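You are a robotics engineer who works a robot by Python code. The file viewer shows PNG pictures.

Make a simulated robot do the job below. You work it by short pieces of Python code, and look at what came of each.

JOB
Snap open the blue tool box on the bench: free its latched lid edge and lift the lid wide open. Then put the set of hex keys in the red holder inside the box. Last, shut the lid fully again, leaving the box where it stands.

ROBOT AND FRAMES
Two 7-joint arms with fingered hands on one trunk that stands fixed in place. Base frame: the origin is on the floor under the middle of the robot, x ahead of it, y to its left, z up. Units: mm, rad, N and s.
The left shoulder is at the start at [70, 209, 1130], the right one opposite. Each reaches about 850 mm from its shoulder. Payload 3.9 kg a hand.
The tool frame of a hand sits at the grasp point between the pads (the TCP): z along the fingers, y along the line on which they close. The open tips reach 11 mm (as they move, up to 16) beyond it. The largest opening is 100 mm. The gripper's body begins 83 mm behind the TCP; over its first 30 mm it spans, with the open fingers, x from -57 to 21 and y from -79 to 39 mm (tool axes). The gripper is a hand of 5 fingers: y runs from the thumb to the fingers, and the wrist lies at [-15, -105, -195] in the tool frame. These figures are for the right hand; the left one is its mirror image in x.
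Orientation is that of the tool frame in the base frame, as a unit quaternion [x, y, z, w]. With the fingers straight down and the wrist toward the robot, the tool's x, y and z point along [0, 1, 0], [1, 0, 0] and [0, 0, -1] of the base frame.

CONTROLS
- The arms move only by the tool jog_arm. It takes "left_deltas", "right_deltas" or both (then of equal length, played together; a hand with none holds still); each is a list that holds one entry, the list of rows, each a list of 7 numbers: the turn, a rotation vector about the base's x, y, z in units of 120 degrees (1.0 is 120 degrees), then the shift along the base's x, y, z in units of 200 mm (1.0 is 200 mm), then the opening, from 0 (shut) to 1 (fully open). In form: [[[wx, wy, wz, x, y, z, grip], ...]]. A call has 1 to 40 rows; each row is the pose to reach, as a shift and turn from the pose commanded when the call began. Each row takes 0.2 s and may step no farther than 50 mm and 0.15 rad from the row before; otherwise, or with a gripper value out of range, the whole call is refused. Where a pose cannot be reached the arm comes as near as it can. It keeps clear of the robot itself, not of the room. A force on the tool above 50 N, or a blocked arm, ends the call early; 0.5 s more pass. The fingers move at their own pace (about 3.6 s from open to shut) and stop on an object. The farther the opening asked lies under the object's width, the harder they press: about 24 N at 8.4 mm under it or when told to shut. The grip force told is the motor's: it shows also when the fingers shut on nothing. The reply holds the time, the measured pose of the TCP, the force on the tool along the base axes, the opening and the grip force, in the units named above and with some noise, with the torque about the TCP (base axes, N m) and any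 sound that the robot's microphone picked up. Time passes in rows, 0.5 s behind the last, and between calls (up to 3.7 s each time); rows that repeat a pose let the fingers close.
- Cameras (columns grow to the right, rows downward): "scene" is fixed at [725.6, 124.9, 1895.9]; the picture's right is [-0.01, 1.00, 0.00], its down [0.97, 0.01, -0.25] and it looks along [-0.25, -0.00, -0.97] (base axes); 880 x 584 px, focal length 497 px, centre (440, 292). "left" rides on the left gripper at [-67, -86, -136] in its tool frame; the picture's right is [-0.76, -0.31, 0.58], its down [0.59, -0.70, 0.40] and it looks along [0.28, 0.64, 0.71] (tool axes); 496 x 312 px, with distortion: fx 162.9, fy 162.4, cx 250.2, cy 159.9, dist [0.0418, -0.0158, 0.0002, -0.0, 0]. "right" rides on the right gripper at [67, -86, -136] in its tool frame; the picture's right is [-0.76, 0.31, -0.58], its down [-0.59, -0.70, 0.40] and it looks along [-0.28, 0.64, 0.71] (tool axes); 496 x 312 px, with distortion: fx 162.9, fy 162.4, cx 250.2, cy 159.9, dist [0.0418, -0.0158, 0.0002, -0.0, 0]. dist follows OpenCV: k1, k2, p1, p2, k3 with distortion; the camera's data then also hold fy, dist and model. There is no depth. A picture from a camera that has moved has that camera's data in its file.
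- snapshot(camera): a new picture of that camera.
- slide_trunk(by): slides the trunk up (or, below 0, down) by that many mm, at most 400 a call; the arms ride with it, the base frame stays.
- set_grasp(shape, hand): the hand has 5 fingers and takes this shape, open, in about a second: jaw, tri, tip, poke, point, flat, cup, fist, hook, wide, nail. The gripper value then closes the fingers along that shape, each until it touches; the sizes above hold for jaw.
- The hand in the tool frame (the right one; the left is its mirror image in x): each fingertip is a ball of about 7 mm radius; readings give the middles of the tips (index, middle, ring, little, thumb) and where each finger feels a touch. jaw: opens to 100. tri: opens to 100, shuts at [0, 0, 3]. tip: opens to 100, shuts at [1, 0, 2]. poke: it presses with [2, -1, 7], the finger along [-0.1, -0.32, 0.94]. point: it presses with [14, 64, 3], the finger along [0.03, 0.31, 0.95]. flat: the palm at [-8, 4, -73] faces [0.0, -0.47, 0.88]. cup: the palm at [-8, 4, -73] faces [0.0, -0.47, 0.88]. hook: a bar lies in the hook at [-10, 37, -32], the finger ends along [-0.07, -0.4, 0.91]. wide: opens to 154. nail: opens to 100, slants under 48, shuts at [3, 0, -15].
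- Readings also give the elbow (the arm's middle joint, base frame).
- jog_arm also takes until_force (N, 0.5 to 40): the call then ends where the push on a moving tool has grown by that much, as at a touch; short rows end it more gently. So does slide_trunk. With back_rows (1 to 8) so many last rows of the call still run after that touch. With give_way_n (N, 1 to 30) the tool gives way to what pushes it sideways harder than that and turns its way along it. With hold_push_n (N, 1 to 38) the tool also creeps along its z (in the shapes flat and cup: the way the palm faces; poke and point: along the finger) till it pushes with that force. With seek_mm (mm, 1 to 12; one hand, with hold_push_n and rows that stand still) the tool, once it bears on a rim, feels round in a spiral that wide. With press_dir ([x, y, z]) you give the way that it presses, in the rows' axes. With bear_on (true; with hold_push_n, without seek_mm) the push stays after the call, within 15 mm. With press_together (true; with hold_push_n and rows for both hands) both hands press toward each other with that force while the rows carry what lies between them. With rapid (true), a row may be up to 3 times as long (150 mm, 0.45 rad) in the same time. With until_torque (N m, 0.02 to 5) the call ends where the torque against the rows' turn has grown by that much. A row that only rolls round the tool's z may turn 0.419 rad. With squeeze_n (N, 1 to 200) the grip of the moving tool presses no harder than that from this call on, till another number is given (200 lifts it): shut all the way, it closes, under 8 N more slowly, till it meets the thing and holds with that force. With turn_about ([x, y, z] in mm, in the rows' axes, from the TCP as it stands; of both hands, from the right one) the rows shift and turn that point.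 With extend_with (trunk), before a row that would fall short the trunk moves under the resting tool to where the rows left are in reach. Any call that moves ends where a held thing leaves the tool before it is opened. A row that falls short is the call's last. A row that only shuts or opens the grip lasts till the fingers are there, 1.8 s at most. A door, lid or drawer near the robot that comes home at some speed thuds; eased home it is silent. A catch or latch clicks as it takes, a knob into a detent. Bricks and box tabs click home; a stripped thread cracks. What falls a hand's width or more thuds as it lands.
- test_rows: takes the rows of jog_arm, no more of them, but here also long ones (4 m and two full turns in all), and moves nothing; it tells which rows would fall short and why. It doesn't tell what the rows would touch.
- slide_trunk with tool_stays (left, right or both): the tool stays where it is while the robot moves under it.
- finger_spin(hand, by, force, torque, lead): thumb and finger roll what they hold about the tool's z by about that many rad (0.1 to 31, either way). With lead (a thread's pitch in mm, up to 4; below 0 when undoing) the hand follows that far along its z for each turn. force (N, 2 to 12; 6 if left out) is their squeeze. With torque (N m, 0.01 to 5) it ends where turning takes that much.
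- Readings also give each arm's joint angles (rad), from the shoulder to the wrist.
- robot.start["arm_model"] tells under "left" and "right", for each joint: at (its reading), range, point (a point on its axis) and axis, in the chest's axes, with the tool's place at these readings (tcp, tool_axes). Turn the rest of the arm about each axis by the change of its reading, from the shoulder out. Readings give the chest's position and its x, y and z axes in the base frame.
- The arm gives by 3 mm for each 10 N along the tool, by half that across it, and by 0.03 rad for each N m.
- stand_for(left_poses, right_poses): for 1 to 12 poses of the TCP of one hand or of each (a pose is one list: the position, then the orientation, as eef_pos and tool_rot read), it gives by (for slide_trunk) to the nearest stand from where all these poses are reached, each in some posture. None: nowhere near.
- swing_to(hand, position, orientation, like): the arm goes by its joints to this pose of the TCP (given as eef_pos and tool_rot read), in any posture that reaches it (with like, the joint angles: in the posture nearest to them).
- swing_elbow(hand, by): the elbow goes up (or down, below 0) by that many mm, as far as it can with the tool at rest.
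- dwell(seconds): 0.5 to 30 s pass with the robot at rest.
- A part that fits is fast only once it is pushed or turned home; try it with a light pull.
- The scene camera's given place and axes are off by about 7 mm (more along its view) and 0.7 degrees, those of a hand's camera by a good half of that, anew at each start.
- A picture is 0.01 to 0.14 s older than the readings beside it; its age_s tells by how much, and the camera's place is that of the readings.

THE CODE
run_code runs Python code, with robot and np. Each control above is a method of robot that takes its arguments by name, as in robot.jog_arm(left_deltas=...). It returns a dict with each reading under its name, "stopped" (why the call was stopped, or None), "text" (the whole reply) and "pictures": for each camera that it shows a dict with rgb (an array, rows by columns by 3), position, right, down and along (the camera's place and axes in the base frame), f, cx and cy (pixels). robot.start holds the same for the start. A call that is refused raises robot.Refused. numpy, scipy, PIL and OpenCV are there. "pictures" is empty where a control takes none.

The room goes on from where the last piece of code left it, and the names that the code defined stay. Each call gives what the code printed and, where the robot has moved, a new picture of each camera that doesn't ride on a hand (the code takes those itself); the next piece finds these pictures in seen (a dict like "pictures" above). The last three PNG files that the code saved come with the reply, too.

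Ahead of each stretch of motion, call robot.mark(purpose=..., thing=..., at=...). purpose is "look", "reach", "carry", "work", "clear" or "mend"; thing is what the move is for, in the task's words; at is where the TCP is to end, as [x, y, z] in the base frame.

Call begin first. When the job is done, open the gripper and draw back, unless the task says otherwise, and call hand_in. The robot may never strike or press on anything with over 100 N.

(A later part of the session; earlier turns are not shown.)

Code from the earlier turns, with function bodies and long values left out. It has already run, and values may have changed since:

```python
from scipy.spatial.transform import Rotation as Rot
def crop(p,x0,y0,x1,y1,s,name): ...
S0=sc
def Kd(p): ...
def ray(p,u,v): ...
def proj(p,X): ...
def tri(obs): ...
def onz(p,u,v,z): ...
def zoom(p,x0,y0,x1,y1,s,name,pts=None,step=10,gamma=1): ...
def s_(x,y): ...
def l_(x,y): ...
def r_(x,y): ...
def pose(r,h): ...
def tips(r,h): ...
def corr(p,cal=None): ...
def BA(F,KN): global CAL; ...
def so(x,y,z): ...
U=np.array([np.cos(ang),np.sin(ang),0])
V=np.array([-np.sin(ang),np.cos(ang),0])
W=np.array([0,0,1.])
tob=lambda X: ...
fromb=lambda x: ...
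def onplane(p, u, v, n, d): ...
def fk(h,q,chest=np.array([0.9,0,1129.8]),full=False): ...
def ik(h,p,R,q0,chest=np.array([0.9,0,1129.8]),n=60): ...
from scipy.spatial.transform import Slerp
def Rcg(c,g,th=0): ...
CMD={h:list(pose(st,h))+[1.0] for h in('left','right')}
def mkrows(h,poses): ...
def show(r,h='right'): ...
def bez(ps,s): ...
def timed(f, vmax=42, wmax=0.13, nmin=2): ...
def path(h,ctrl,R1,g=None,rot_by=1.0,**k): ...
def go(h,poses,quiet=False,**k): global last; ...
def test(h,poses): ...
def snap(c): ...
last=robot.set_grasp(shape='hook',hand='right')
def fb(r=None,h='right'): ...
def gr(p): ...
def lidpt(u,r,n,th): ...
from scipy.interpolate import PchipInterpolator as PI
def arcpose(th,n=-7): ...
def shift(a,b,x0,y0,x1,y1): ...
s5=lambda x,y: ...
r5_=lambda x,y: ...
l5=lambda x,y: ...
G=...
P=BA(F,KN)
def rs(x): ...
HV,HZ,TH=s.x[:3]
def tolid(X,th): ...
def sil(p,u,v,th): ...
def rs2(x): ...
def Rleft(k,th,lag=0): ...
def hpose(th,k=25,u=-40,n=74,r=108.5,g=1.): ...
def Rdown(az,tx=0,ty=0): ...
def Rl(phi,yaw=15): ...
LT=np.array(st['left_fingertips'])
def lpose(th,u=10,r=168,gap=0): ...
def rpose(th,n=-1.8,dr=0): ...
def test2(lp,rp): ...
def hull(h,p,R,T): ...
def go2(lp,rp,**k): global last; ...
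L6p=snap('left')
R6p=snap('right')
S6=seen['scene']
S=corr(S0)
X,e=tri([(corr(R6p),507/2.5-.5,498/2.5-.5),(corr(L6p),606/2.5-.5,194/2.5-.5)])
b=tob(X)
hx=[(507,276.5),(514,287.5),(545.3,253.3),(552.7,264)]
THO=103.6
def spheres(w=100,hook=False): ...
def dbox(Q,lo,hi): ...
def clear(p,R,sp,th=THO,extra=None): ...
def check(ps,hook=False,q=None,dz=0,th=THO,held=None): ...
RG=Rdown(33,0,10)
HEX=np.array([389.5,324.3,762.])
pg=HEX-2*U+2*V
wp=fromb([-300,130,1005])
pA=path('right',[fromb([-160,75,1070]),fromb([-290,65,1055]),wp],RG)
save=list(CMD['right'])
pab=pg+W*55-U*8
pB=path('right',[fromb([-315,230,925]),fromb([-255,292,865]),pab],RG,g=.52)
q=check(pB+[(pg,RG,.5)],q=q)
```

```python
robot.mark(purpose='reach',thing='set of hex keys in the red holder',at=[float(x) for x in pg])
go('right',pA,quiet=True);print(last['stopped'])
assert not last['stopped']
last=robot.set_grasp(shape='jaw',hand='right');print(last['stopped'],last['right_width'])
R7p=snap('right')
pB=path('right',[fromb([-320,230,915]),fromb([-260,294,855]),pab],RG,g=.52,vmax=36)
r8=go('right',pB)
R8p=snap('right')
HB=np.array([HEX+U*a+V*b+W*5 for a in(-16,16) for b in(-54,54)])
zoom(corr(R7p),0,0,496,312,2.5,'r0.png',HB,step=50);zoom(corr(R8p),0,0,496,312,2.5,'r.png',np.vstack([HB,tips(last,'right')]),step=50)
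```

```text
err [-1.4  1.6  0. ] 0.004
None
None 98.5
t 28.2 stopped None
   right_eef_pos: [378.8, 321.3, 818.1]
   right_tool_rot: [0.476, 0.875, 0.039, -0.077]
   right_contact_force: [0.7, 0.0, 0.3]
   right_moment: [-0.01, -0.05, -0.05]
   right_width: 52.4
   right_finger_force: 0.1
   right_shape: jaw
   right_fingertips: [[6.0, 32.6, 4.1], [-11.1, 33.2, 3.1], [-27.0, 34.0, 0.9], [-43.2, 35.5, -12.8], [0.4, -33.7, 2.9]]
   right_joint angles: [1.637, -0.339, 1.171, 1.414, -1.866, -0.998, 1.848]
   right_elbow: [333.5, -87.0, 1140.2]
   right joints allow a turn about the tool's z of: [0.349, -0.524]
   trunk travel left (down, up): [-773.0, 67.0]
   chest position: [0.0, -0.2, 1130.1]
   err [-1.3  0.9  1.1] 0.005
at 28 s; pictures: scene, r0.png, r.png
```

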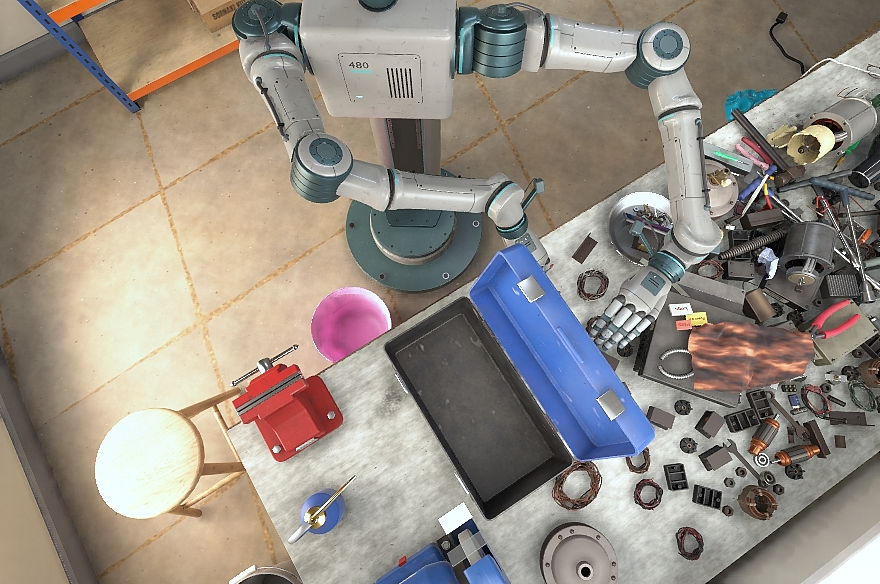

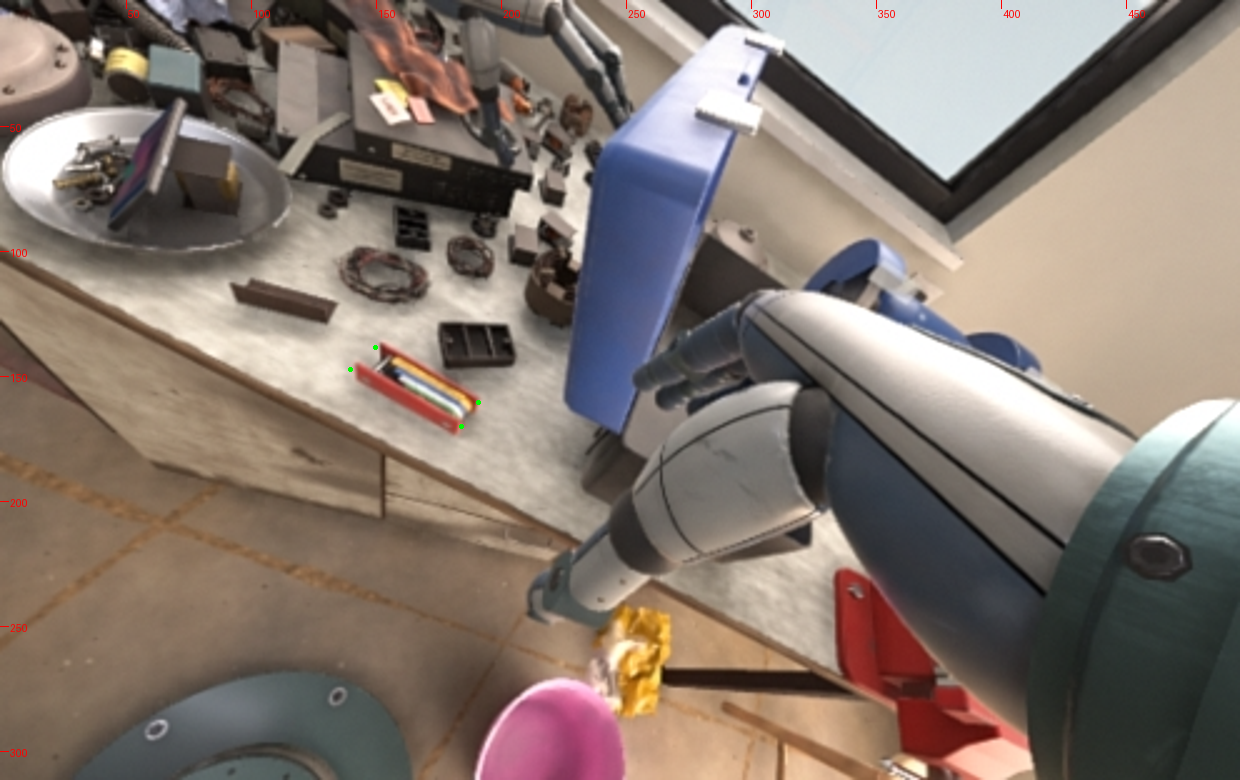

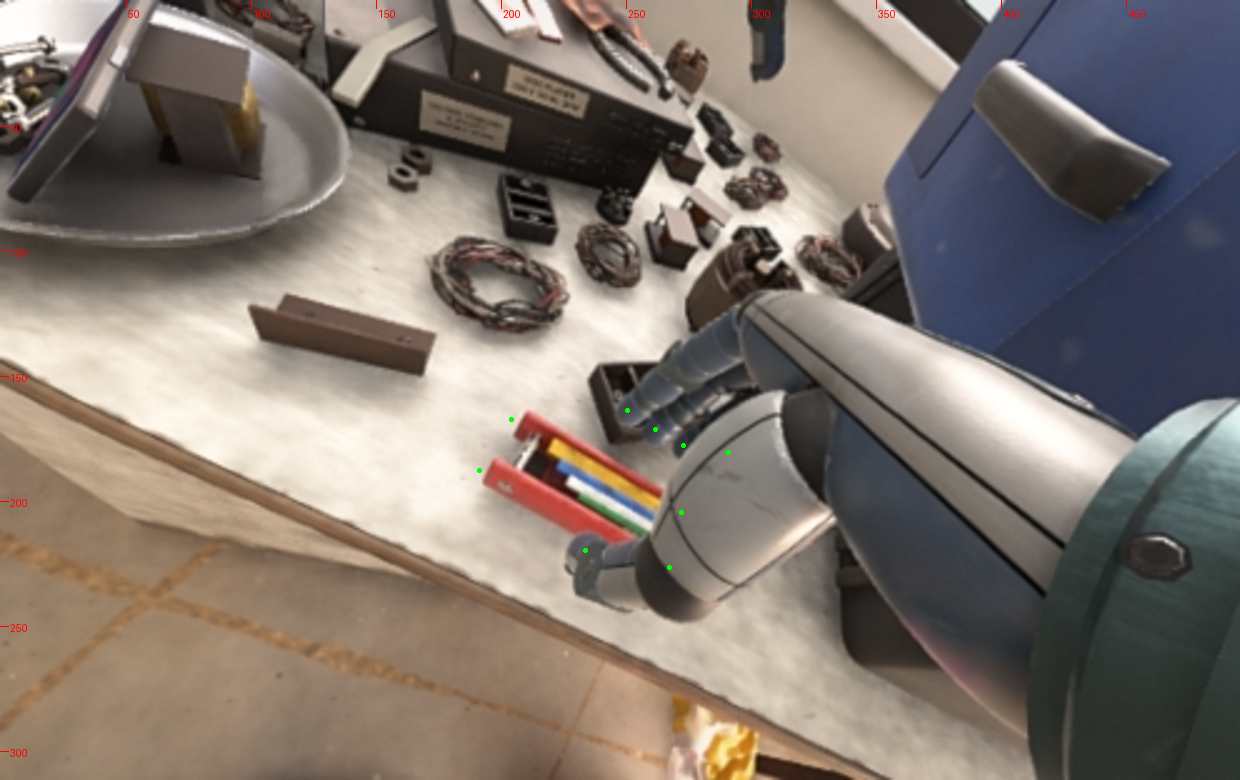

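```python
Rc8=corr(R8p);Rc7=corr(R7p)
zoom(Rc8,180,135,290,240,9,'r.png',tips(r8,'right'))
zoom(Rc7,130,120,215,185,11,'r0.png')
h=lambda p,x,y:(p,x/2.5-.5,y/2.5-.5)
for n,o in {'nearplate end':[h(Rc8,494,461),h(Rc7,358,365),(S,545,253.5)],'farplate end':[h(Rc8,528,413),h(Rc7,382,345),(S,552.3,264.3)],'tray c':[h(Rc8,597,364),h(Rc7,440,323),(S,559.5,290.5)],'angle':[h(Rc8,249,306),h(Rc7,231,283),(S,590,233)],'angle2':[h(Rc8,423,375),h(Rc7,327,323),(S,571.5,256.5)]}.items():
    X,e=tri(o);print(n,X,e,tob(X))
print(tob(tips(r8,'right')))
```

```text
nearplate end [351.2 358.7 775. ] [0.7, 0.8, 0.4] [-195.5  331.4  775. ]
farplate end [377.6 374.6 775.5] [1.1, 1.4, 0.6] [-164.7  330.   775.5]
tray c [439.3 390.7 769.4] [0.6, 1.3, 0.9] [-104.4  309.   769.4]
angle [295.1 468.8 771.6] [0.5, 0.1, 0.6] [-180.8  454.1  771.6]
angle2 [349.4 426.6 751.4] [0.7, 0.2, 0.7] [-159.2  388.9  751.4]
[[-160.6  291.1  814.9]
 [-160.3  274.1  813. ]
 [-159.8  258.1  812.4]
 [-158.5  239.7  823.1]
 [-227.   286.4  815.5]]
at 28 s; pictures: r.png, r0.png
```

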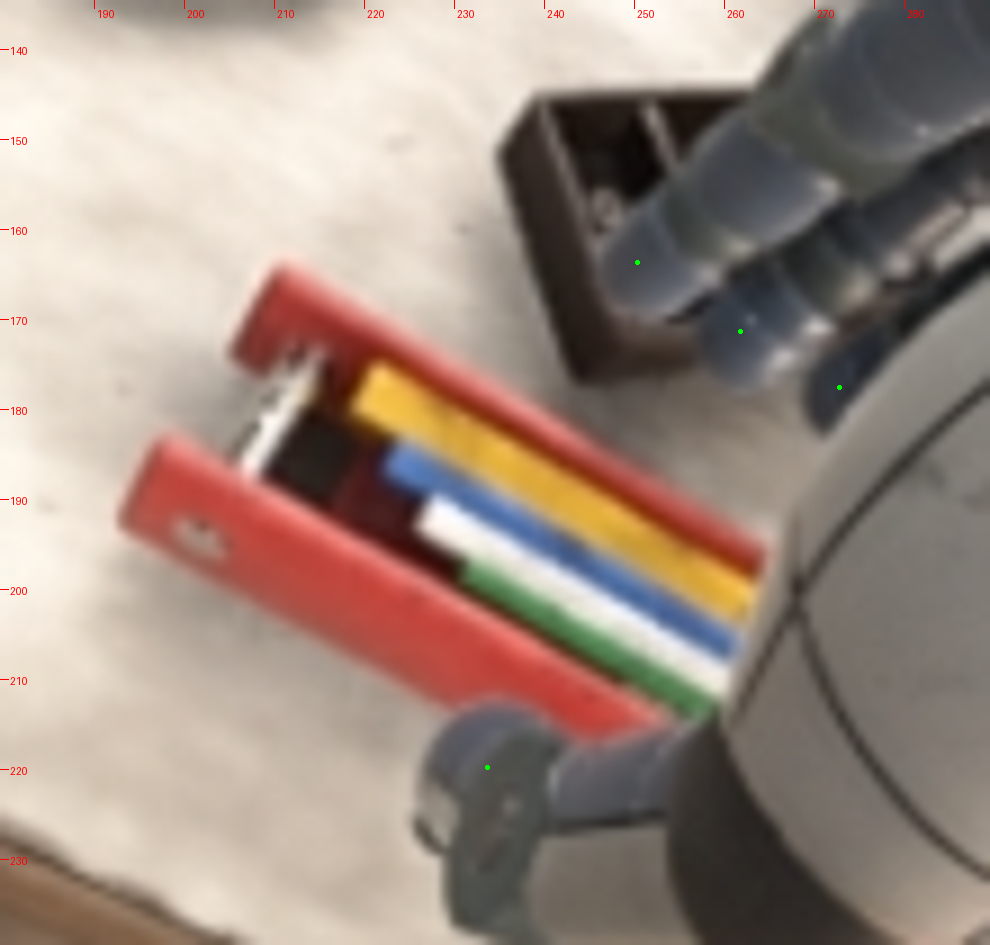

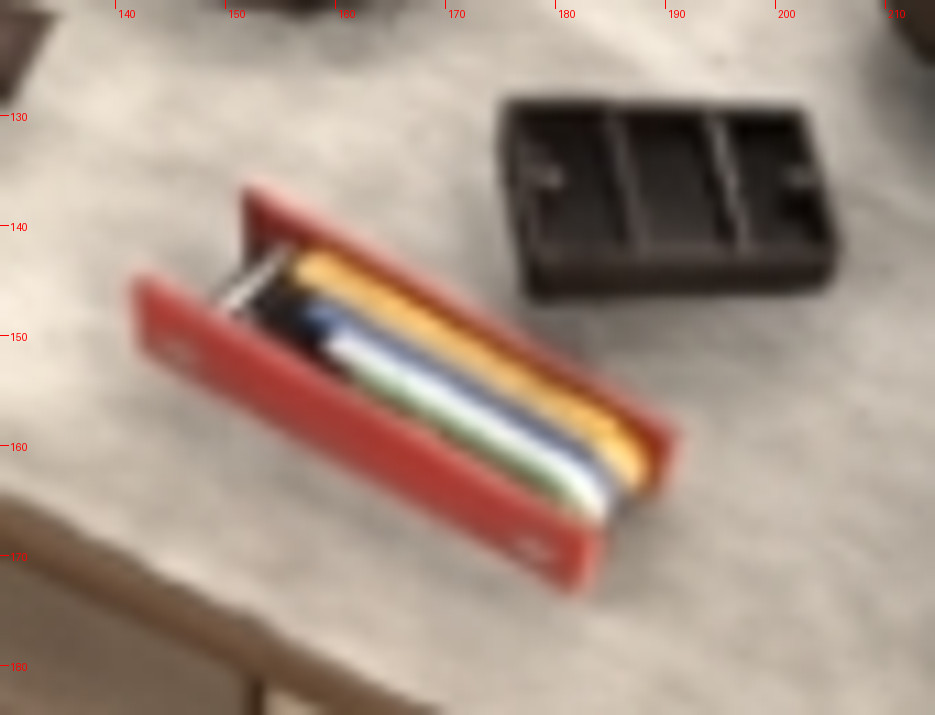

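```python
pg=fromb([-181.8,281,766.5])
robot.mark(purpose='reach',thing='set of hex keys in the red holder',at=[float(x) for x in pg])
ps=path('right',[pg+W*45,pg+W*25,pg],RG,g=.45,vmax=16)
go('right',ps);print(tob(tips(last,'right')),fb())
if not last['stopped'] and 'right_touch' not in last and np.linalg.norm(last['right_contact_force'])<3:
    go('right',[(pg,RG,.26)],squeeze_n=20);print(tob(tips(last,'right')),fb())
R9p=snap('right');zoom(corr(R9p),130,100,350,290,5,'r.png',tips(last,'right'))
```

```text
t 29.6 stopped None
   right_eef_pos: [390.2, 325.2, 766.8]
   right_tool_rot: [0.477, 0.875, 0.039, -0.077]
   right_contact_force: [-0.2, -0.7, 0.4]
   right_moment: [-0.02, 0.0, -0.01]
   right_width: 45.6
   right_finger_force: 0.1
   right_shape: jaw
   right_fingertips: [[6.0, 29.0, 4.2], [-10.9, 29.1, 3.7], [-26.9, 29.2, 0.8], [-43.2, 32.0, -12.3], [0.0, -30.8, 1.6]]
   right_joint angles: [1.407, -0.339, 1.182, 1.283, -2.025, -1.004, 1.77]
   right_elbow: [326.8, -86.7, 1076.0]
   right joints allow a turn about the tool's z of: [0.175, -0.524]
   trunk travel left (down, up): [-773.0, 67.0]
   chest position: [-0.8, -0.3, 1133.3]
   err [-0.4  0.8  0.3] 0.006
[[-152.6  288.1  763.5]
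 [-152.8  271.3  761.1]
 [-153.   255.1  761.2]
 [-150.4  236.7  771.3]
 [-212.5  282.7  765.4]] [-0.6 -0.5  0.4]
t 30.9 stopped None
   right_eef_pos: [390.4, 325.4, 767.2]
   right_tool_rot: [0.476, 0.875, 0.04, -0.077]
   right_contact_force: [-0.1, 0.4, 0.6]
   right_mean force: [0.35, -0.2, 0.03]
   right_moment: [0.08, -0.03, 0.02]
   right_width: 29.5
   right_finger_force: 16.2
   right_shape: jaw
   right_fingertips: [[4.7, 25.1, 4.1], [-10.8, 23.2, 3.8], [-28.3, 21.7, 0.1], [-43.0, 18.8, -11.0], [1.6, -20.7, 3.4]]
   right_touch: [[5.6, 20.0, 4.1], [-10.4, 18.5, 3.8], [-27.0, 17.2, -0.1], [-40.9, 15.1, -11.2], [1.8, -15.3, 2.9]]
   right_joint angles: [1.408, -0.339, 1.18, 1.283, -2.028, -1.002, 1.772]
   right_elbow: [326.8, -86.7, 1076.0]
   right joints allow a turn about the tool's z of: [0.175, -0.524]
   trunk travel left (down, up): [-773.0, 67.0]
   chest position: [-0.7, -0.4, 1133.3]
   err [-0.2  1.   0.7] 0.004
[[-156.2  286.9  763.9]
 [-158.4  271.6  761.5]
 [-160.1  253.8  762.1]
 [-163.3  237.4  770.5]
 [-202.1  284.4  764.2]] [0.1 0.4 0.6]
at 31 s; pictures: scene, r.png
```

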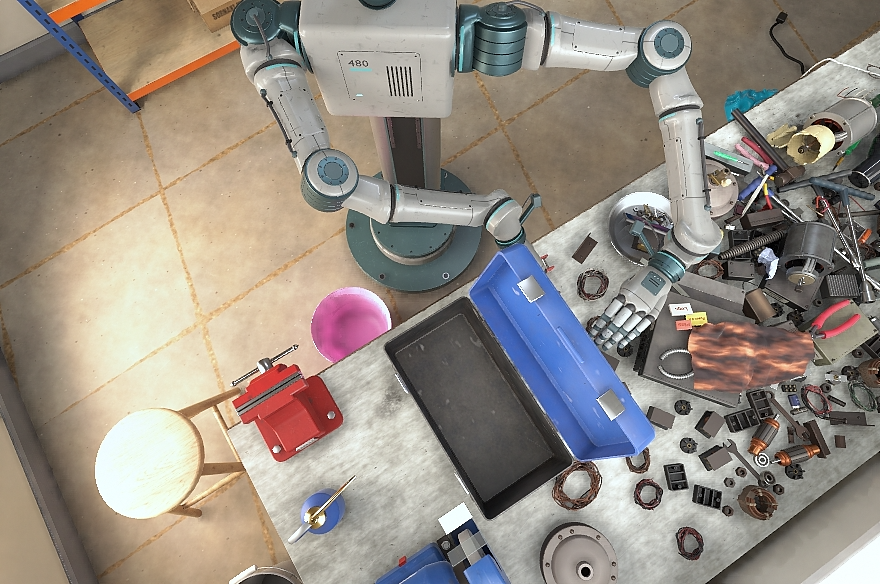

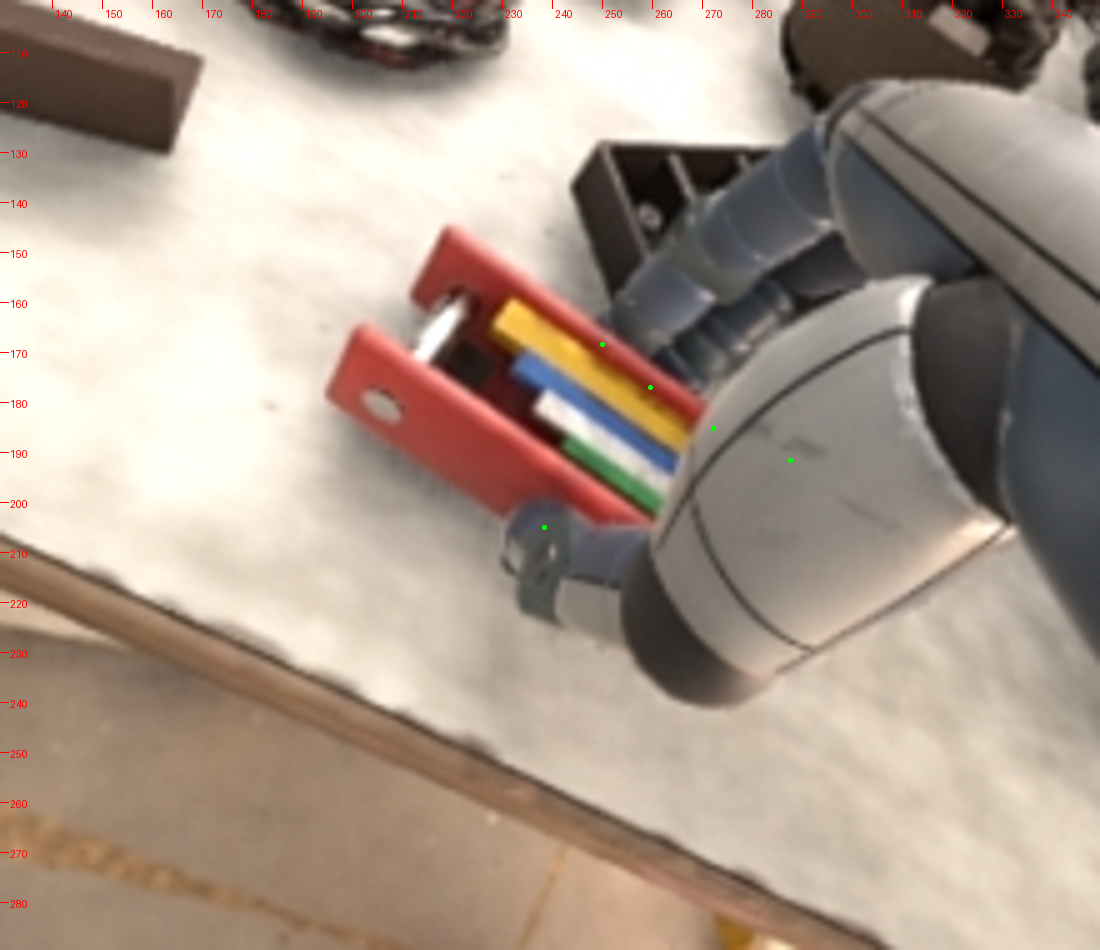

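```python
from scipy.interpolate import CubicSpline
def spl(h,pts,R1,g=None,**k):
    p0,R0_,g0=CMD[h];pts=np.array([p0]+list(pts));s=np.r_[0,np.cumsum(np.linalg.norm(np.diff(pts,axis=0),axis=1))];cs=CubicSpline(s/s[-1],pts,bc_type='natural')
    sl=Slerp([0,1],Rot.concatenate([R0_,R1]));g=g0 if g is None else g
    return timed(lambda t:(cs(t),sl(t),g),**k)
held=np.array([list(RG.inv().apply(V*b+W*-4))+[22] for b in np.linspace(-45,37,5)])
pp=fromb([-85,2,771])
pC=spl('right',[fromb(x) for x in([-190,282,800],[-250,258,855],[-292,170,905],[-268,70,935],[-190,20,940],[-115,6,905],[-87,2,835],[-85,2,786])],RG,vmax=38)
q=check(pC+[(pp,RG,.26)],held=held)
test('right',pC+[(pp-W*6,RG,.26)])
print([tob(onz(corr(S6),370+x/3.6-.5,230+y/3.6-.5,754)) for x,y in[(91,447),(413,979),(661,812),(324,301)]])
print(tri([(corr(S6),370+91/3.6-.5,230+447/3.6-.5),h(corr(R6p),921,679)]),tri([(corr(S6),370+444/3.6-.5,230+656/3.6-.5),h(corr(R6p),696,522)]),tri([(corr(S6),370+187/3.6-.5,230+422/3.6-.5),h(corr(R6p),852,690)]))
```

```text
[-184.  282.  779.] (38, 106) 141 [ 1.44 -0.32  1.2   1.33 -2.01 -1.02  1.78] 0.0
[-191.  282.  803.] (36, 106) 142 [ 1.49 -0.29  1.24  1.4  -1.97 -1.08  1.81] 0.0
[-214.  276.  829.] (28, 104) 151 [ 1.55 -0.22  1.27  1.56 -1.94 -1.15  1.88] 0.0
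[-241.  264.  849.] (16, 96) 167 [ 1.61 -0.14  1.3   1.72 -1.92 -1.22  1.95] 0.0
[-265.  244.  867.] (16, 85) 190 [ 1.65 -0.04  1.32  1.87 -1.9  -1.25  1.99] 0.0
[-281.  217.  884.] (29, 78) 217 [ 1.7   0.07  1.33  1.99 -1.87 -1.26  1.99] 0.0
[-290.  185.  899.] (37, 76) 243 [ 1.73  0.19  1.34  2.07 -1.84 -1.25  1.94] 0.0
[-293.  152.  912.] (40, 72) 260 [ 1.76  0.31  1.35  2.13 -1.81 -1.21  1.85] 0.0
[-289.  118.  922.] (36, 72) 267 [ 1.77  0.42  1.36  2.14 -1.77 -1.17  1.74] 0.0
[-278.   85.  931.] (42, 68) 270 [ 1.78  0.5   1.36  2.11 -1.72 -1.12  1.6 ] 0.0
[-257.   57.  938.] (38, 59) 268 [ 1.78  0.53  1.37  2.03 -1.66 -1.08  1.45] 0.0
[-228.   36.  942.] (30, 47) 260 [ 1.76  0.51  1.38  1.91 -1.6  -1.05  1.32] 0.0
[-195.   22.  941.] (37, 41) 247 [ 1.73  0.46  1.4   1.76 -1.56 -1.02  1.2 ] 0.0
[-161.   13.  933.] (44, 42) 231 [ 1.69  0.38  1.41  1.6  -1.52 -0.99  1.09] 0.0
[-130.    8.  918.] (46, 42) 219 [ 1.64  0.28  1.42  1.42 -1.5  -0.96  0.99] 0.0
[-105.    5.  892.] (42, 33) 219 [ 1.58  0.2   1.42  1.27 -1.5  -0.92  0.9 ] 0.0
[-92.   3. 859.] (44, 33) 231 [ 1.51  0.14  1.41  1.16 -1.52 -0.87  0.82] 0.0
[-86.   2. 824.] (58, 32) 233 [ 1.45  0.1   1.39  1.07 -1.55 -0.81  0.77] 0.0
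[-85.   2. 799.] (52, 28) 236 [ 1.4   0.08  1.38  1.02 -1.57 -0.76  0.74] 0.0
[-85.   2. 786.] (49, 25) 239 [ 1.38  0.07  1.37  0.99 -1.58 -0.74  0.72] 0.001
[-85.   2. 771.] (46, 14) 243 [ 1.35  0.05  1.36  0.96 -1.59 -0.71  0.7 ] 0.0
21 every row is in reach
right fingertips at the last pose, as now bent (base frame): [[643.0, 166.0, 763.0], [650.0, 152.0, 760.0], [659.0, 137.0, 761.0], [666.0, 121.0, 770.0], [606.0, 139.0, 764.0]]
[array([-187. ,  -90.4,  754. ]), array([186.2, -92.5, 754. ]), array([188.1,  87. , 754. ]), array([-186.9,   86.3,  754. ])]
(array([592.2,  12.4, 753.8]), [0.8, 0.8]) (array([712.5, 225.1, 777.2]), [10.9, 10.9]) (array([575.7,  73.6, 751.9]), [0.5, 0.5])
at 31 s; pictures: scene
```

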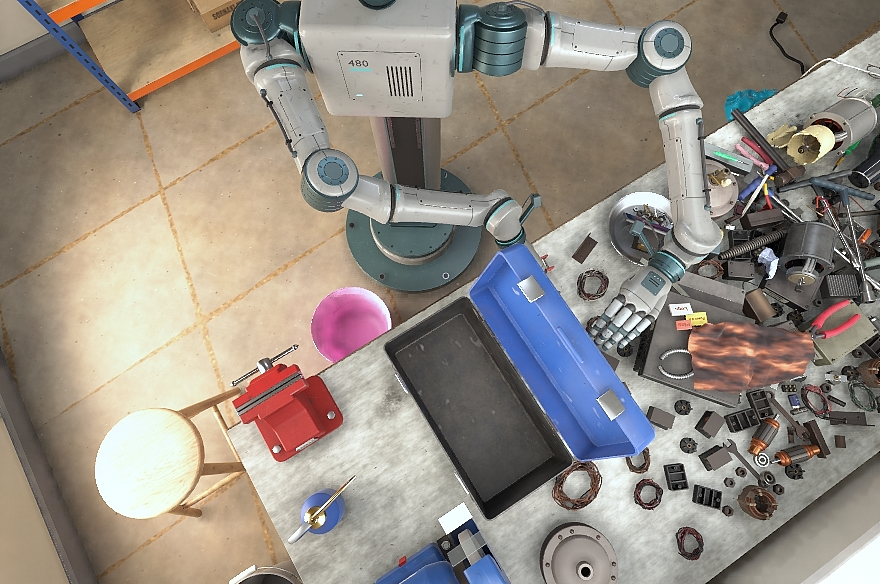

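```python
pp=fromb([-76,2,770])
robot.mark(purpose='carry',thing='set of hex keys in the red holder',at=[float(x) for x in pp])
pC=spl('right',[fromb(x) for x in([-190,282,798],[-257,260,850],[-295,170,903],[-268,66,935],[-190,18,940],[-110,6,905],[-79,2,835],[-76,2,782])],RG,vmax=36)
go('right',pC)
if not last['stopped']:
    p0=CMD['right'][0].copy()
    go('right',[(p0-W*2*i,RG,.26) for i in range(1,10)],until_force=2.5);print(tob(tips(last,'right')),fb())
R10p=snap('right');zoom(corr(R10p),0,0,496,312,2.5,'r.png',step=50,gamma=.8)
```

```text
t 35.6 stopped None
   right_eef_pos: [633.9, 153.4, 783.7]
   right_tool_rot: [0.476, 0.875, 0.039, -0.078]
   right_contact_force: [-0.4, 0.7, -1.3]
   right_moment: [0.0, -0.02, 0.01]
   right_width: 31.3
   right_finger_force: 15.0
   right_shape: jaw
   right_fingertips: [[6.5, 23.4, 4.4], [-9.1, 23.1, 2.3], [-27.0, 22.9, 0.7], [-43.9, 20.3, -10.8], [0.5, -22.0, 3.1]]
   right_touch: [[6.1, 19.3, 3.6], [-10.0, 17.5, 4.2], [-26.3, 17.1, -0.2], [-43.0, 15.6, -12.6], [-0.3, -17.2, 2.8]]
   right_joint angles: [1.37, 0.009, 1.372, 0.897, -1.532, -0.738, 0.661]
   right_elbow: [351.2, -182.7, 1067.5]
   right joints allow a turn about the tool's z of: [1.047, -0.524]
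   trunk travel left (down, up): [-773.0, 67.0]
   chest position: [-0.4, 0.3, 1130.9]
   err [0.2 2.  1.7] 0.006
t 37.8 stopped stopped in row 8 (right hand): the force on the tool changed by as much as was asked; the commanded pose now lies on the row's line, as far along as the tool got
   right_eef_pos: [633.9, 152.6, 771.4]
   right_tool_rot: [0.477, 0.874, 0.039, -0.077]
   right_contact_force: [0.1, 0.5, -2.1]
   right_moment: [-0.03, 0.03, 0.01]
   right_width: 31.2
   right_finger_force: 15.0
   right_shape: jaw
   right_fingertips: [[6.5, 23.4, 4.4], [-9.1, 23.1, 2.3], [-27.0, 22.9, 0.7], [-43.7, 22.2, -11.0], [0.5, -22.0, 3.1]]
   right_touch: [[5.7, 18.3, 3.9], [-10.1, 17.5, 4.1], [-26.7, 17.2, -0.3], [-42.9, 15.6, -13.3], [-0.4, -16.8, 2.4]]
   right_joint angles: [1.354, -0.003, 1.356, 0.873, -1.534, -0.714, 0.646]
   right_elbow: [350.1, -179.8, 1066.4]
   right joints allow a turn about the tool's z of: [0.873, -0.524]
   trunk travel left (down, up): [-773.0, 67.0]
   chest position: [-0.6, 0.2, 1130.8]
   stopped in row 8 (right hand): the force on the tool changed by as much as was asked; the commanded pose now lies on the row's line, as far along as the tool got
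   err [0.2 1.2 7.4] 0.007
[[-51.7   9.7 768.1]
 [-52.3  -6.1 767.4]
 [-52.8 -24.  765.9]
 [-53.8 -42.4 774.6]
 [-97.2   4.3 768.5]] [ 0.4  0.4 -2.1]
at 38 s; pictures: scene, r.png
```

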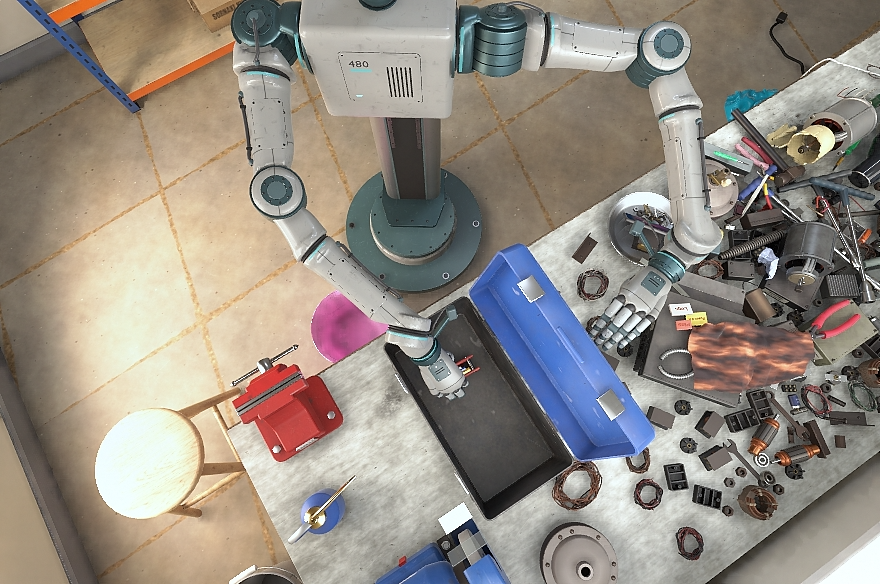

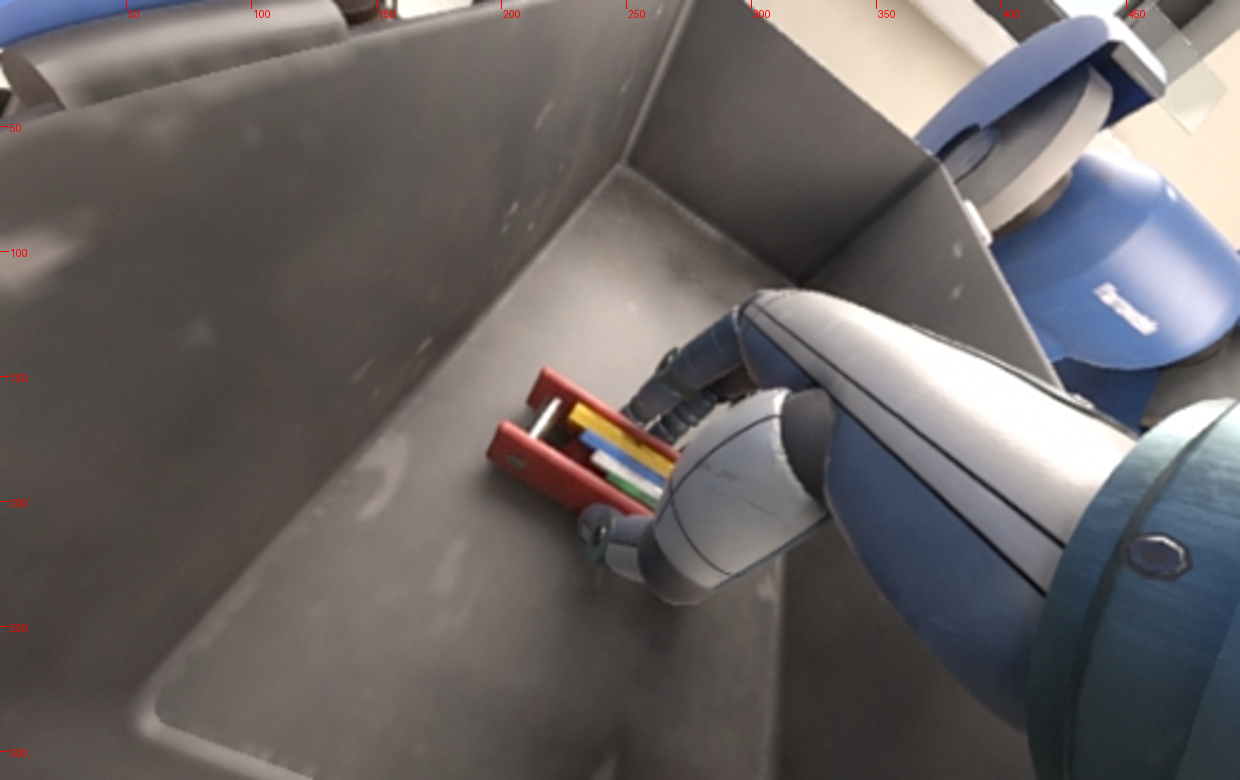

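```python
hf2=PI([-5,0,3,14,30,46.5,70,95],[9,9,10,16,25,32,38,42]);rf2=PI([-5,0,6,10,16,28,46.5,70,95],[216.5,216,215,214,211.5,206.5,204,201,201])
tg=rpose(65);p0=CMD['right'][0].copy()
pD=path('right',[p0+W*120,fromb([-60,5,960]),tg[0]],tg[1],g=.52,vmax=36)
sl=Slerp([0,1],Rot.concatenate([CMD['right'][1],tg[1]]))
pD=timed(lambda s:(bez([p0,p0+W*120,fromb([-60,5,960]),tg[0]],s),sl(np.clip((s-.2)/.8,0,1)**1.3),.52),vmax=36)
q=check(pD);test('right',pD)
assert min(min(clear(p,R,spheres(52))) for p,R,g in pD)>12
robot.mark(purpose='clear',thing='set of hex keys in the red holder',at=[float(x) for x in tg[0]])
go('right',[(p0,CMD['right'][1],.52)]+pD)
if not last['stopped']:
    robot.mark(purpose='reach',thing='lid of the blue tool box',at=[float(x) for x in tg[0]])
    last=robot.set_grasp(shape='hook',hand='right');CMD['right'][2]=1.;print(last['right_fingertips'],tob(tips(last,'left')))
R11p=snap('right');zoom(corr(R11p),0,0,496,312,2.5,'r.png',step=50,gamma=.8)
```

```text
[-75.   3. 783.] (47, 29) 231 [ 1.38  0.01  1.36  0.9  -1.53 -0.74  0.67] 0.001
[-75.   3. 807.] (53, 30) 226 [ 1.42  0.03  1.37  0.95 -1.51 -0.78  0.7 ] 0.0
[-73.   4. 841.] (60, 37) 221 [ 1.48  0.05  1.39  1.   -1.47 -0.84  0.74] 0.0
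[-70.   5. 875.] (68, 46) 220 [ 1.53  0.08  1.41  1.05 -1.46 -0.86  0.86] 0.0
[-66.   7. 908.] (76, 58) 222 [ 1.59  0.1   1.41  1.1  -1.47 -0.87  1.02] 0.0
[-62.  11. 935.] (73, 75) 222 [ 1.63  0.12  1.41  1.14 -1.48 -0.88  1.18] 0.0
[-57.  16. 959.] (76, 93) 212 [ 1.67  0.12  1.41  1.16 -1.5  -0.88  1.35] 0.0
[-52.  21. 981.] (78, 109) 198 [ 1.71  0.12  1.41  1.18 -1.52 -0.89  1.52] 0.0
[ -46.   28. 1002.] (74, 124) 186 [ 1.75  0.11  1.4   1.19 -1.54 -0.9   1.7 ] 0.0
[ -40.   36. 1023.] (69, 142) 175 [ 1.79  0.09  1.4   1.2  -1.55 -0.92  1.87] 0.0
[ -36.   42. 1037.] (65, 155) 168 [ 1.81  0.07  1.4   1.2  -1.56 -0.94  1.99] 0.0
[ -34.   46. 1044.] (63, 162) 165 [ 1.82  0.06  1.4   1.19 -1.57 -0.95  2.05] 0.0
12 every row is in reach
right fingertips at the last pose, as now bent (base frame): [[668.0, 214.0, 1042.0], [664.0, 201.0, 1033.0], [661.0, 187.0, 1024.0], [656.0, 168.0, 1022.0], [622.0, 217.0, 1044.0]]
t 41.5 stopped None
   right_eef_pos: [643.8, 210.0, 1043.4]
   right_tool_rot: [0.731, 0.583, 0.242, -0.259]
   right_contact_force: [-0.2, 0.2, 0.5]
   right_moment: [0.01, -0.01, -0.01]
   right_width: 53.3
   right_finger_force: 0.0
   right_shape: jaw
   right_fingertips: [[5.3, 33.1, 3.9], [-10.8, 33.2, 3.1], [-27.1, 32.5, 0.0], [-43.4, 34.6, -13.7], [0.0, -34.6, 3.4]]
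   right_joint angles: [1.822, 0.066, 1.398, 1.204, -1.574, -0.951, 2.063]
   right_elbow: [350.4, -199.3, 1200.9]
   right joints allow a turn about the tool's z of: [0.873, -0.698]
   trunk travel left (down, up): [-773.0, 67.0]
   chest position: [-0.7, 0.1, 1131.2]
   err [-0.6 -0.8 -0.3] 0.002
[[8.9, 44.3, -7.4], [-10.9, 49.3, -2.1], [-28.9, 41.6, -8.6], [-49.0, 32.8, -22.1], [47.7, 49.0, -41.1]] [[   9.9  234.7  995.9]
 [  27.4  234.8  992.3]
 [  43.1  241.4  997. ]
 [  53.   261.3 1009.3]
 [  -5.3  315.9  917. ]]
at 43 s; pictures: scene, r.png
```

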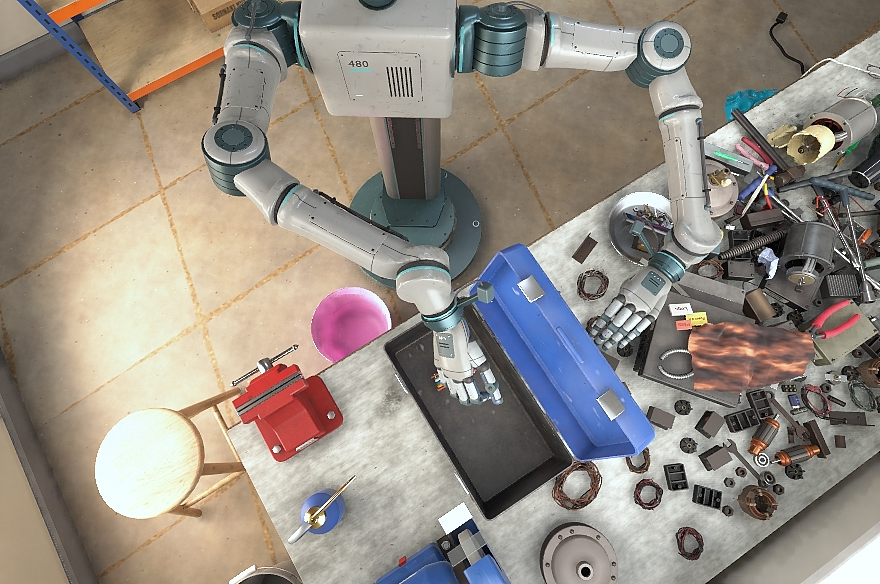

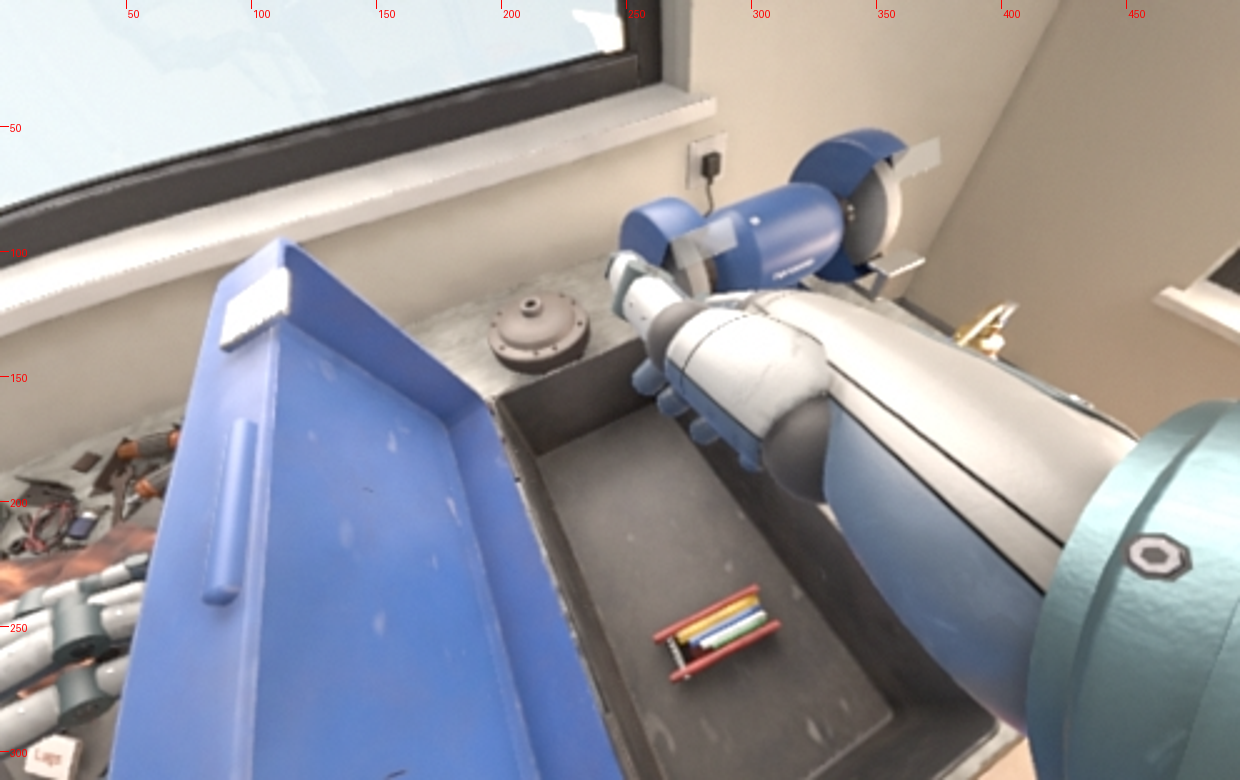

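```python
lt=[113,109.5,106,103.5,100.5,96.5,92,87,82.5,78.5,75,72,69,65.5,61.5,57,52,47,42,37,32,27,22.5,18.5,15,12,9.5,7.5,6,5,4.5]
rt=[65]*10+[64.8,64,62.2,59.3,55.5,51,46,41,36,31,26,21.3,17,13.2,10,7.2,4.8,2.9,1.4,.3,-.5]
lp=[lpose(t) for t in lt];rp=[rpose(t) for t in rt]
test2(lp+[lpose(-1.5)],rp+[rpose(-1.5,dr=20)])
sl_=spheres();sl_[:,0]*=-1;sr=spheres(hook=True);q=last['left_joint angles']
for i in range(0,len(lt),3):
    a,b=lp[i],rp[i];XL=a[0]+a[1].apply(sl_[:,:3]);XR=b[0]+b[1].apply(sr[:,:3]);q,e,pts=ik('left',a[0],a[1].as_matrix(),q)
    Q=tolid(XL,min(lt[i],THO))
    print(lt[i],round((np.linalg.norm(XL[:,None]-XR[None],axis=2)-sl_[:,3][:,None]-sr[:,3][None]).min()),'handle',round((dbox(Q,[-85,97,60],[85,119,82])-sl_[:,3]).min()),q.round(2),round(e,3))
print(tolid(hull('left',*lpose(0)[:2],LT),0))
T=np.array(last['right_fingertips'])
for t,(p,R,g) in list(zip(rt,rp))[-8:]: print(t,tob(p+R.apply(T[:4]))[:,1:].tolist())
S11=seen['scene'];S11['cam']='s'
print(shift(S6,S11,375,325,420,400),shift(S6,S11,460,470,550,525))
```

```text
32 every row is in reach
left fingertips at the last pose, as now bent (base frame): [[744.0, 142.0, 939.0], [755.0, 155.0, 934.0], [767.0, 166.0, 937.0], [779.0, 176.0, 959.0], [664.0, 219.0, 966.0]]
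right fingertips at the last pose, as now bent (base frame): [[771.0, 80.0, 861.0], [767.0, 77.0, 840.0], [754.0, 64.0, 831.0], [739.0, 44.0, 824.0], [795.0, 67.0, 904.0]]
113 201 handle 29 [ 1.97  1.64  0.95  1.5   0.16 -0.96 -1.42] 0.0
103.5 175 handle 39 [ 1.99  1.62  1.04  1.55 -0.11 -0.91 -1.17] 0.0
92 142 handle 38 [ 2.02  1.54  1.11  1.58 -0.37 -0.92 -0.86] 0.0
78.5 101 handle 38 [ 2.07  1.4   1.13  1.56 -0.56 -0.97 -0.57] 0.0
69 81 handle 37 [ 2.1   1.28  1.12  1.51 -0.63 -1.01 -0.42] 0.0
57 76 handle 37 [ 2.11  1.11  1.1   1.43 -0.65 -1.07 -0.29] 0.001
42 74 handle 36 [ 2.08  0.89  1.07  1.28 -0.64 -1.15 -0.19] 0.001
27 73 handle 35 [ 2.01  0.69  1.06  1.1  -0.6  -1.22 -0.14] 0.001
15 72 handle 33 [ 1.94  0.54  1.05  0.94 -0.56 -1.28 -0.12] 0.0
7.5 70 handle 31 [ 1.89  0.45  1.05  0.82 -0.54 -1.32 -0.12] 0.0
4.5 69 handle 30 [ 1.86  0.42  1.05  0.78 -0.53 -1.33 -0.12] 0.0
[[ 10.  168.   71.3]
 [ 26.1 164.1  67. ]
 [ 43.1 162.3  71.4]
 [ 57.9 158.2  92.6]
 [-12.7  60.   98.1]
 [-75.5  85.9 239.7]
 [  2.9  61.7 301.6]
 [ 10.2  88.6 232. ]
 [ 20.  125.3 180.4]
 [  3.  158.7 149.2]
 [ 55.1 140.5 153.3]]
13.2 [[-105.2, 915.4], [-108.6, 895.3], [-112.8, 887.1], [-122.0, 881.1]]
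10 [[-108.7, 903.9], [-111.4, 883.7], [-115.3, 875.3], [-124.3, 869.1]]
7.2 [[-110.8, 893.6], [-113.0, 873.4], [-116.6, 864.9], [-125.5, 858.4]]
4.8 [[-112.1, 884.6], [-113.9, 864.4], [-117.3, 855.8], [-126.0, 849.1]]
2.9 [[-112.9, 877.5], [-114.3, 857.2], [-117.6, 848.6], [-126.2, 841.8]]
1.4 [[-113.3, 871.9], [-114.5, 851.6], [-117.7, 842.9], [-126.2, 836.0]]
0.3 [[-113.4, 867.7], [-114.5, 847.4], [-117.7, 838.7], [-126.2, 831.8]]
-0.5 [[-113.5, 864.7], [-114.6, 844.4], [-117.8, 835.7], [-126.3, 828.7]]
[ 0.0298627  -0.00894815] [-0.01147078  0.02114172]
at 43 s; pictures: scene
```

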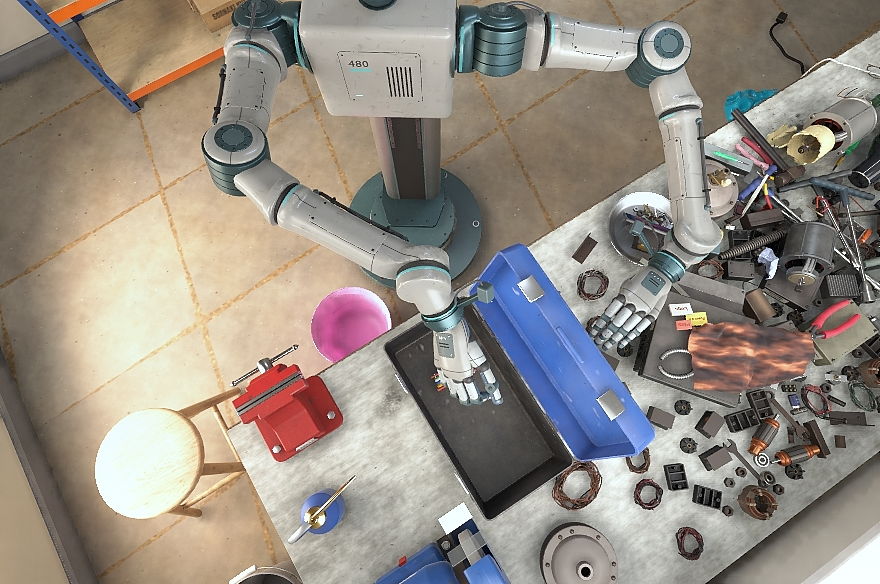

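```python
rf2=PI([-5,0,6,10,16,28,46.5,70,95],[216.5,216.3,215.8,215,212,206.5,204,201,201])
rp=[rpose(t) for t in rt]
robot.mark(purpose='work',thing='lid of the blue tool box',at=[float(x) for x in rp[-1][0]])
r12=go2(lp,rp)
print(tob(tips(last,'right')),tob(tips(last,'left')))
R12p=snap('right');zoom(corr(R12p),0,0,496,312,2.5,'r.png',np.array([P[k] for k in G]),step=50,gamma=.8)
L12p=snap('left');zoom(corr(L12p),0,0,496,312,2.5,'l.png',np.array([P[k] for k in G]),step=50,gamma=.8)
```

```text
left err [-0.6 -0.9 -0.2] 0.003
right err [-0.6  0.4  1.2] 0.002
clock: 49.8
left_eef_pos: [701.2, 188.2, 967.6]
left_tool_rot: [0.905, 0.409, -0.049, -0.109]
left_contact_force: [-0.8, -0.6, 0.5]
left_moment: [-0.02, -0.03, 0.02]
left_width: 99.9
left_finger_force: 0.2
left_shape: jaw
left_fingertips: [[-5.7, 55.1, 0.4], [10.9, 57.1, 4.5], [27.8, 58.5, -0.5], [42.5, 54.2, -20.8], [0.3, -57.8, 3.0]]
left_joint angles: [1.874, 0.401, 1.002, 0.764, -0.489, -1.321, -0.143]
left_elbow: [337.5, 296.5, 1197.9]
right_eef_pos: [715.6, 104.0, 873.9]
right_tool_rot: [0.69, 0.483, 0.253, -0.475]
right_contact_force: [-0.2, 0.6, 0.3]
right_moment: [0.0, -0.01, 0.0]
right_width: 39.5
right_finger_force: 0.1
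right_shape: hook
right_fingertips: [[9.4, 40.1, -9.6], [-10.3, 45.4, -2.6], [-29.3, 40.3, -7.5], [-48.3, 29.5, -22.8], [50.4, 48.5, -40.0]]
right_joint angles: [1.265, 0.188, 1.7, 0.787, -1.089, -0.661, 1.114]
right_elbow: [344.5, -232.6, 1047.9]
left joints allow a turn about the tool's z of: [0.175, -1.745]
right joints allow a turn about the tool's z of: [0.524, -0.698]
trunk travel left (down, up): [-773.0, 67.0]
chest position: [-0.5, 0.1, 1130.4]
chest axes: [[1.0, 0.0, -0.0002], [0.0, 1.0, 0.0001], [0.0002, -0.0001, 1.0]]
heard: click
[[  -4.4 -112.4  869. ]
 [  -9.1 -112.3  848. ]
 [ -25.6 -115.9  836.8]
 [ -50.5 -124.5  832.3]
 [  12.6 -136.6  911.5]] [[  8.7 -58.  954.1]
 [ 25.  -54.7 949.7]
 [ 42.  -52.9 954.2]
 [ 56.4 -49.7 975. ]
 [-13.7  50.1 978.4]]
at 50 s; pictures: scene, r.png, l.png
```

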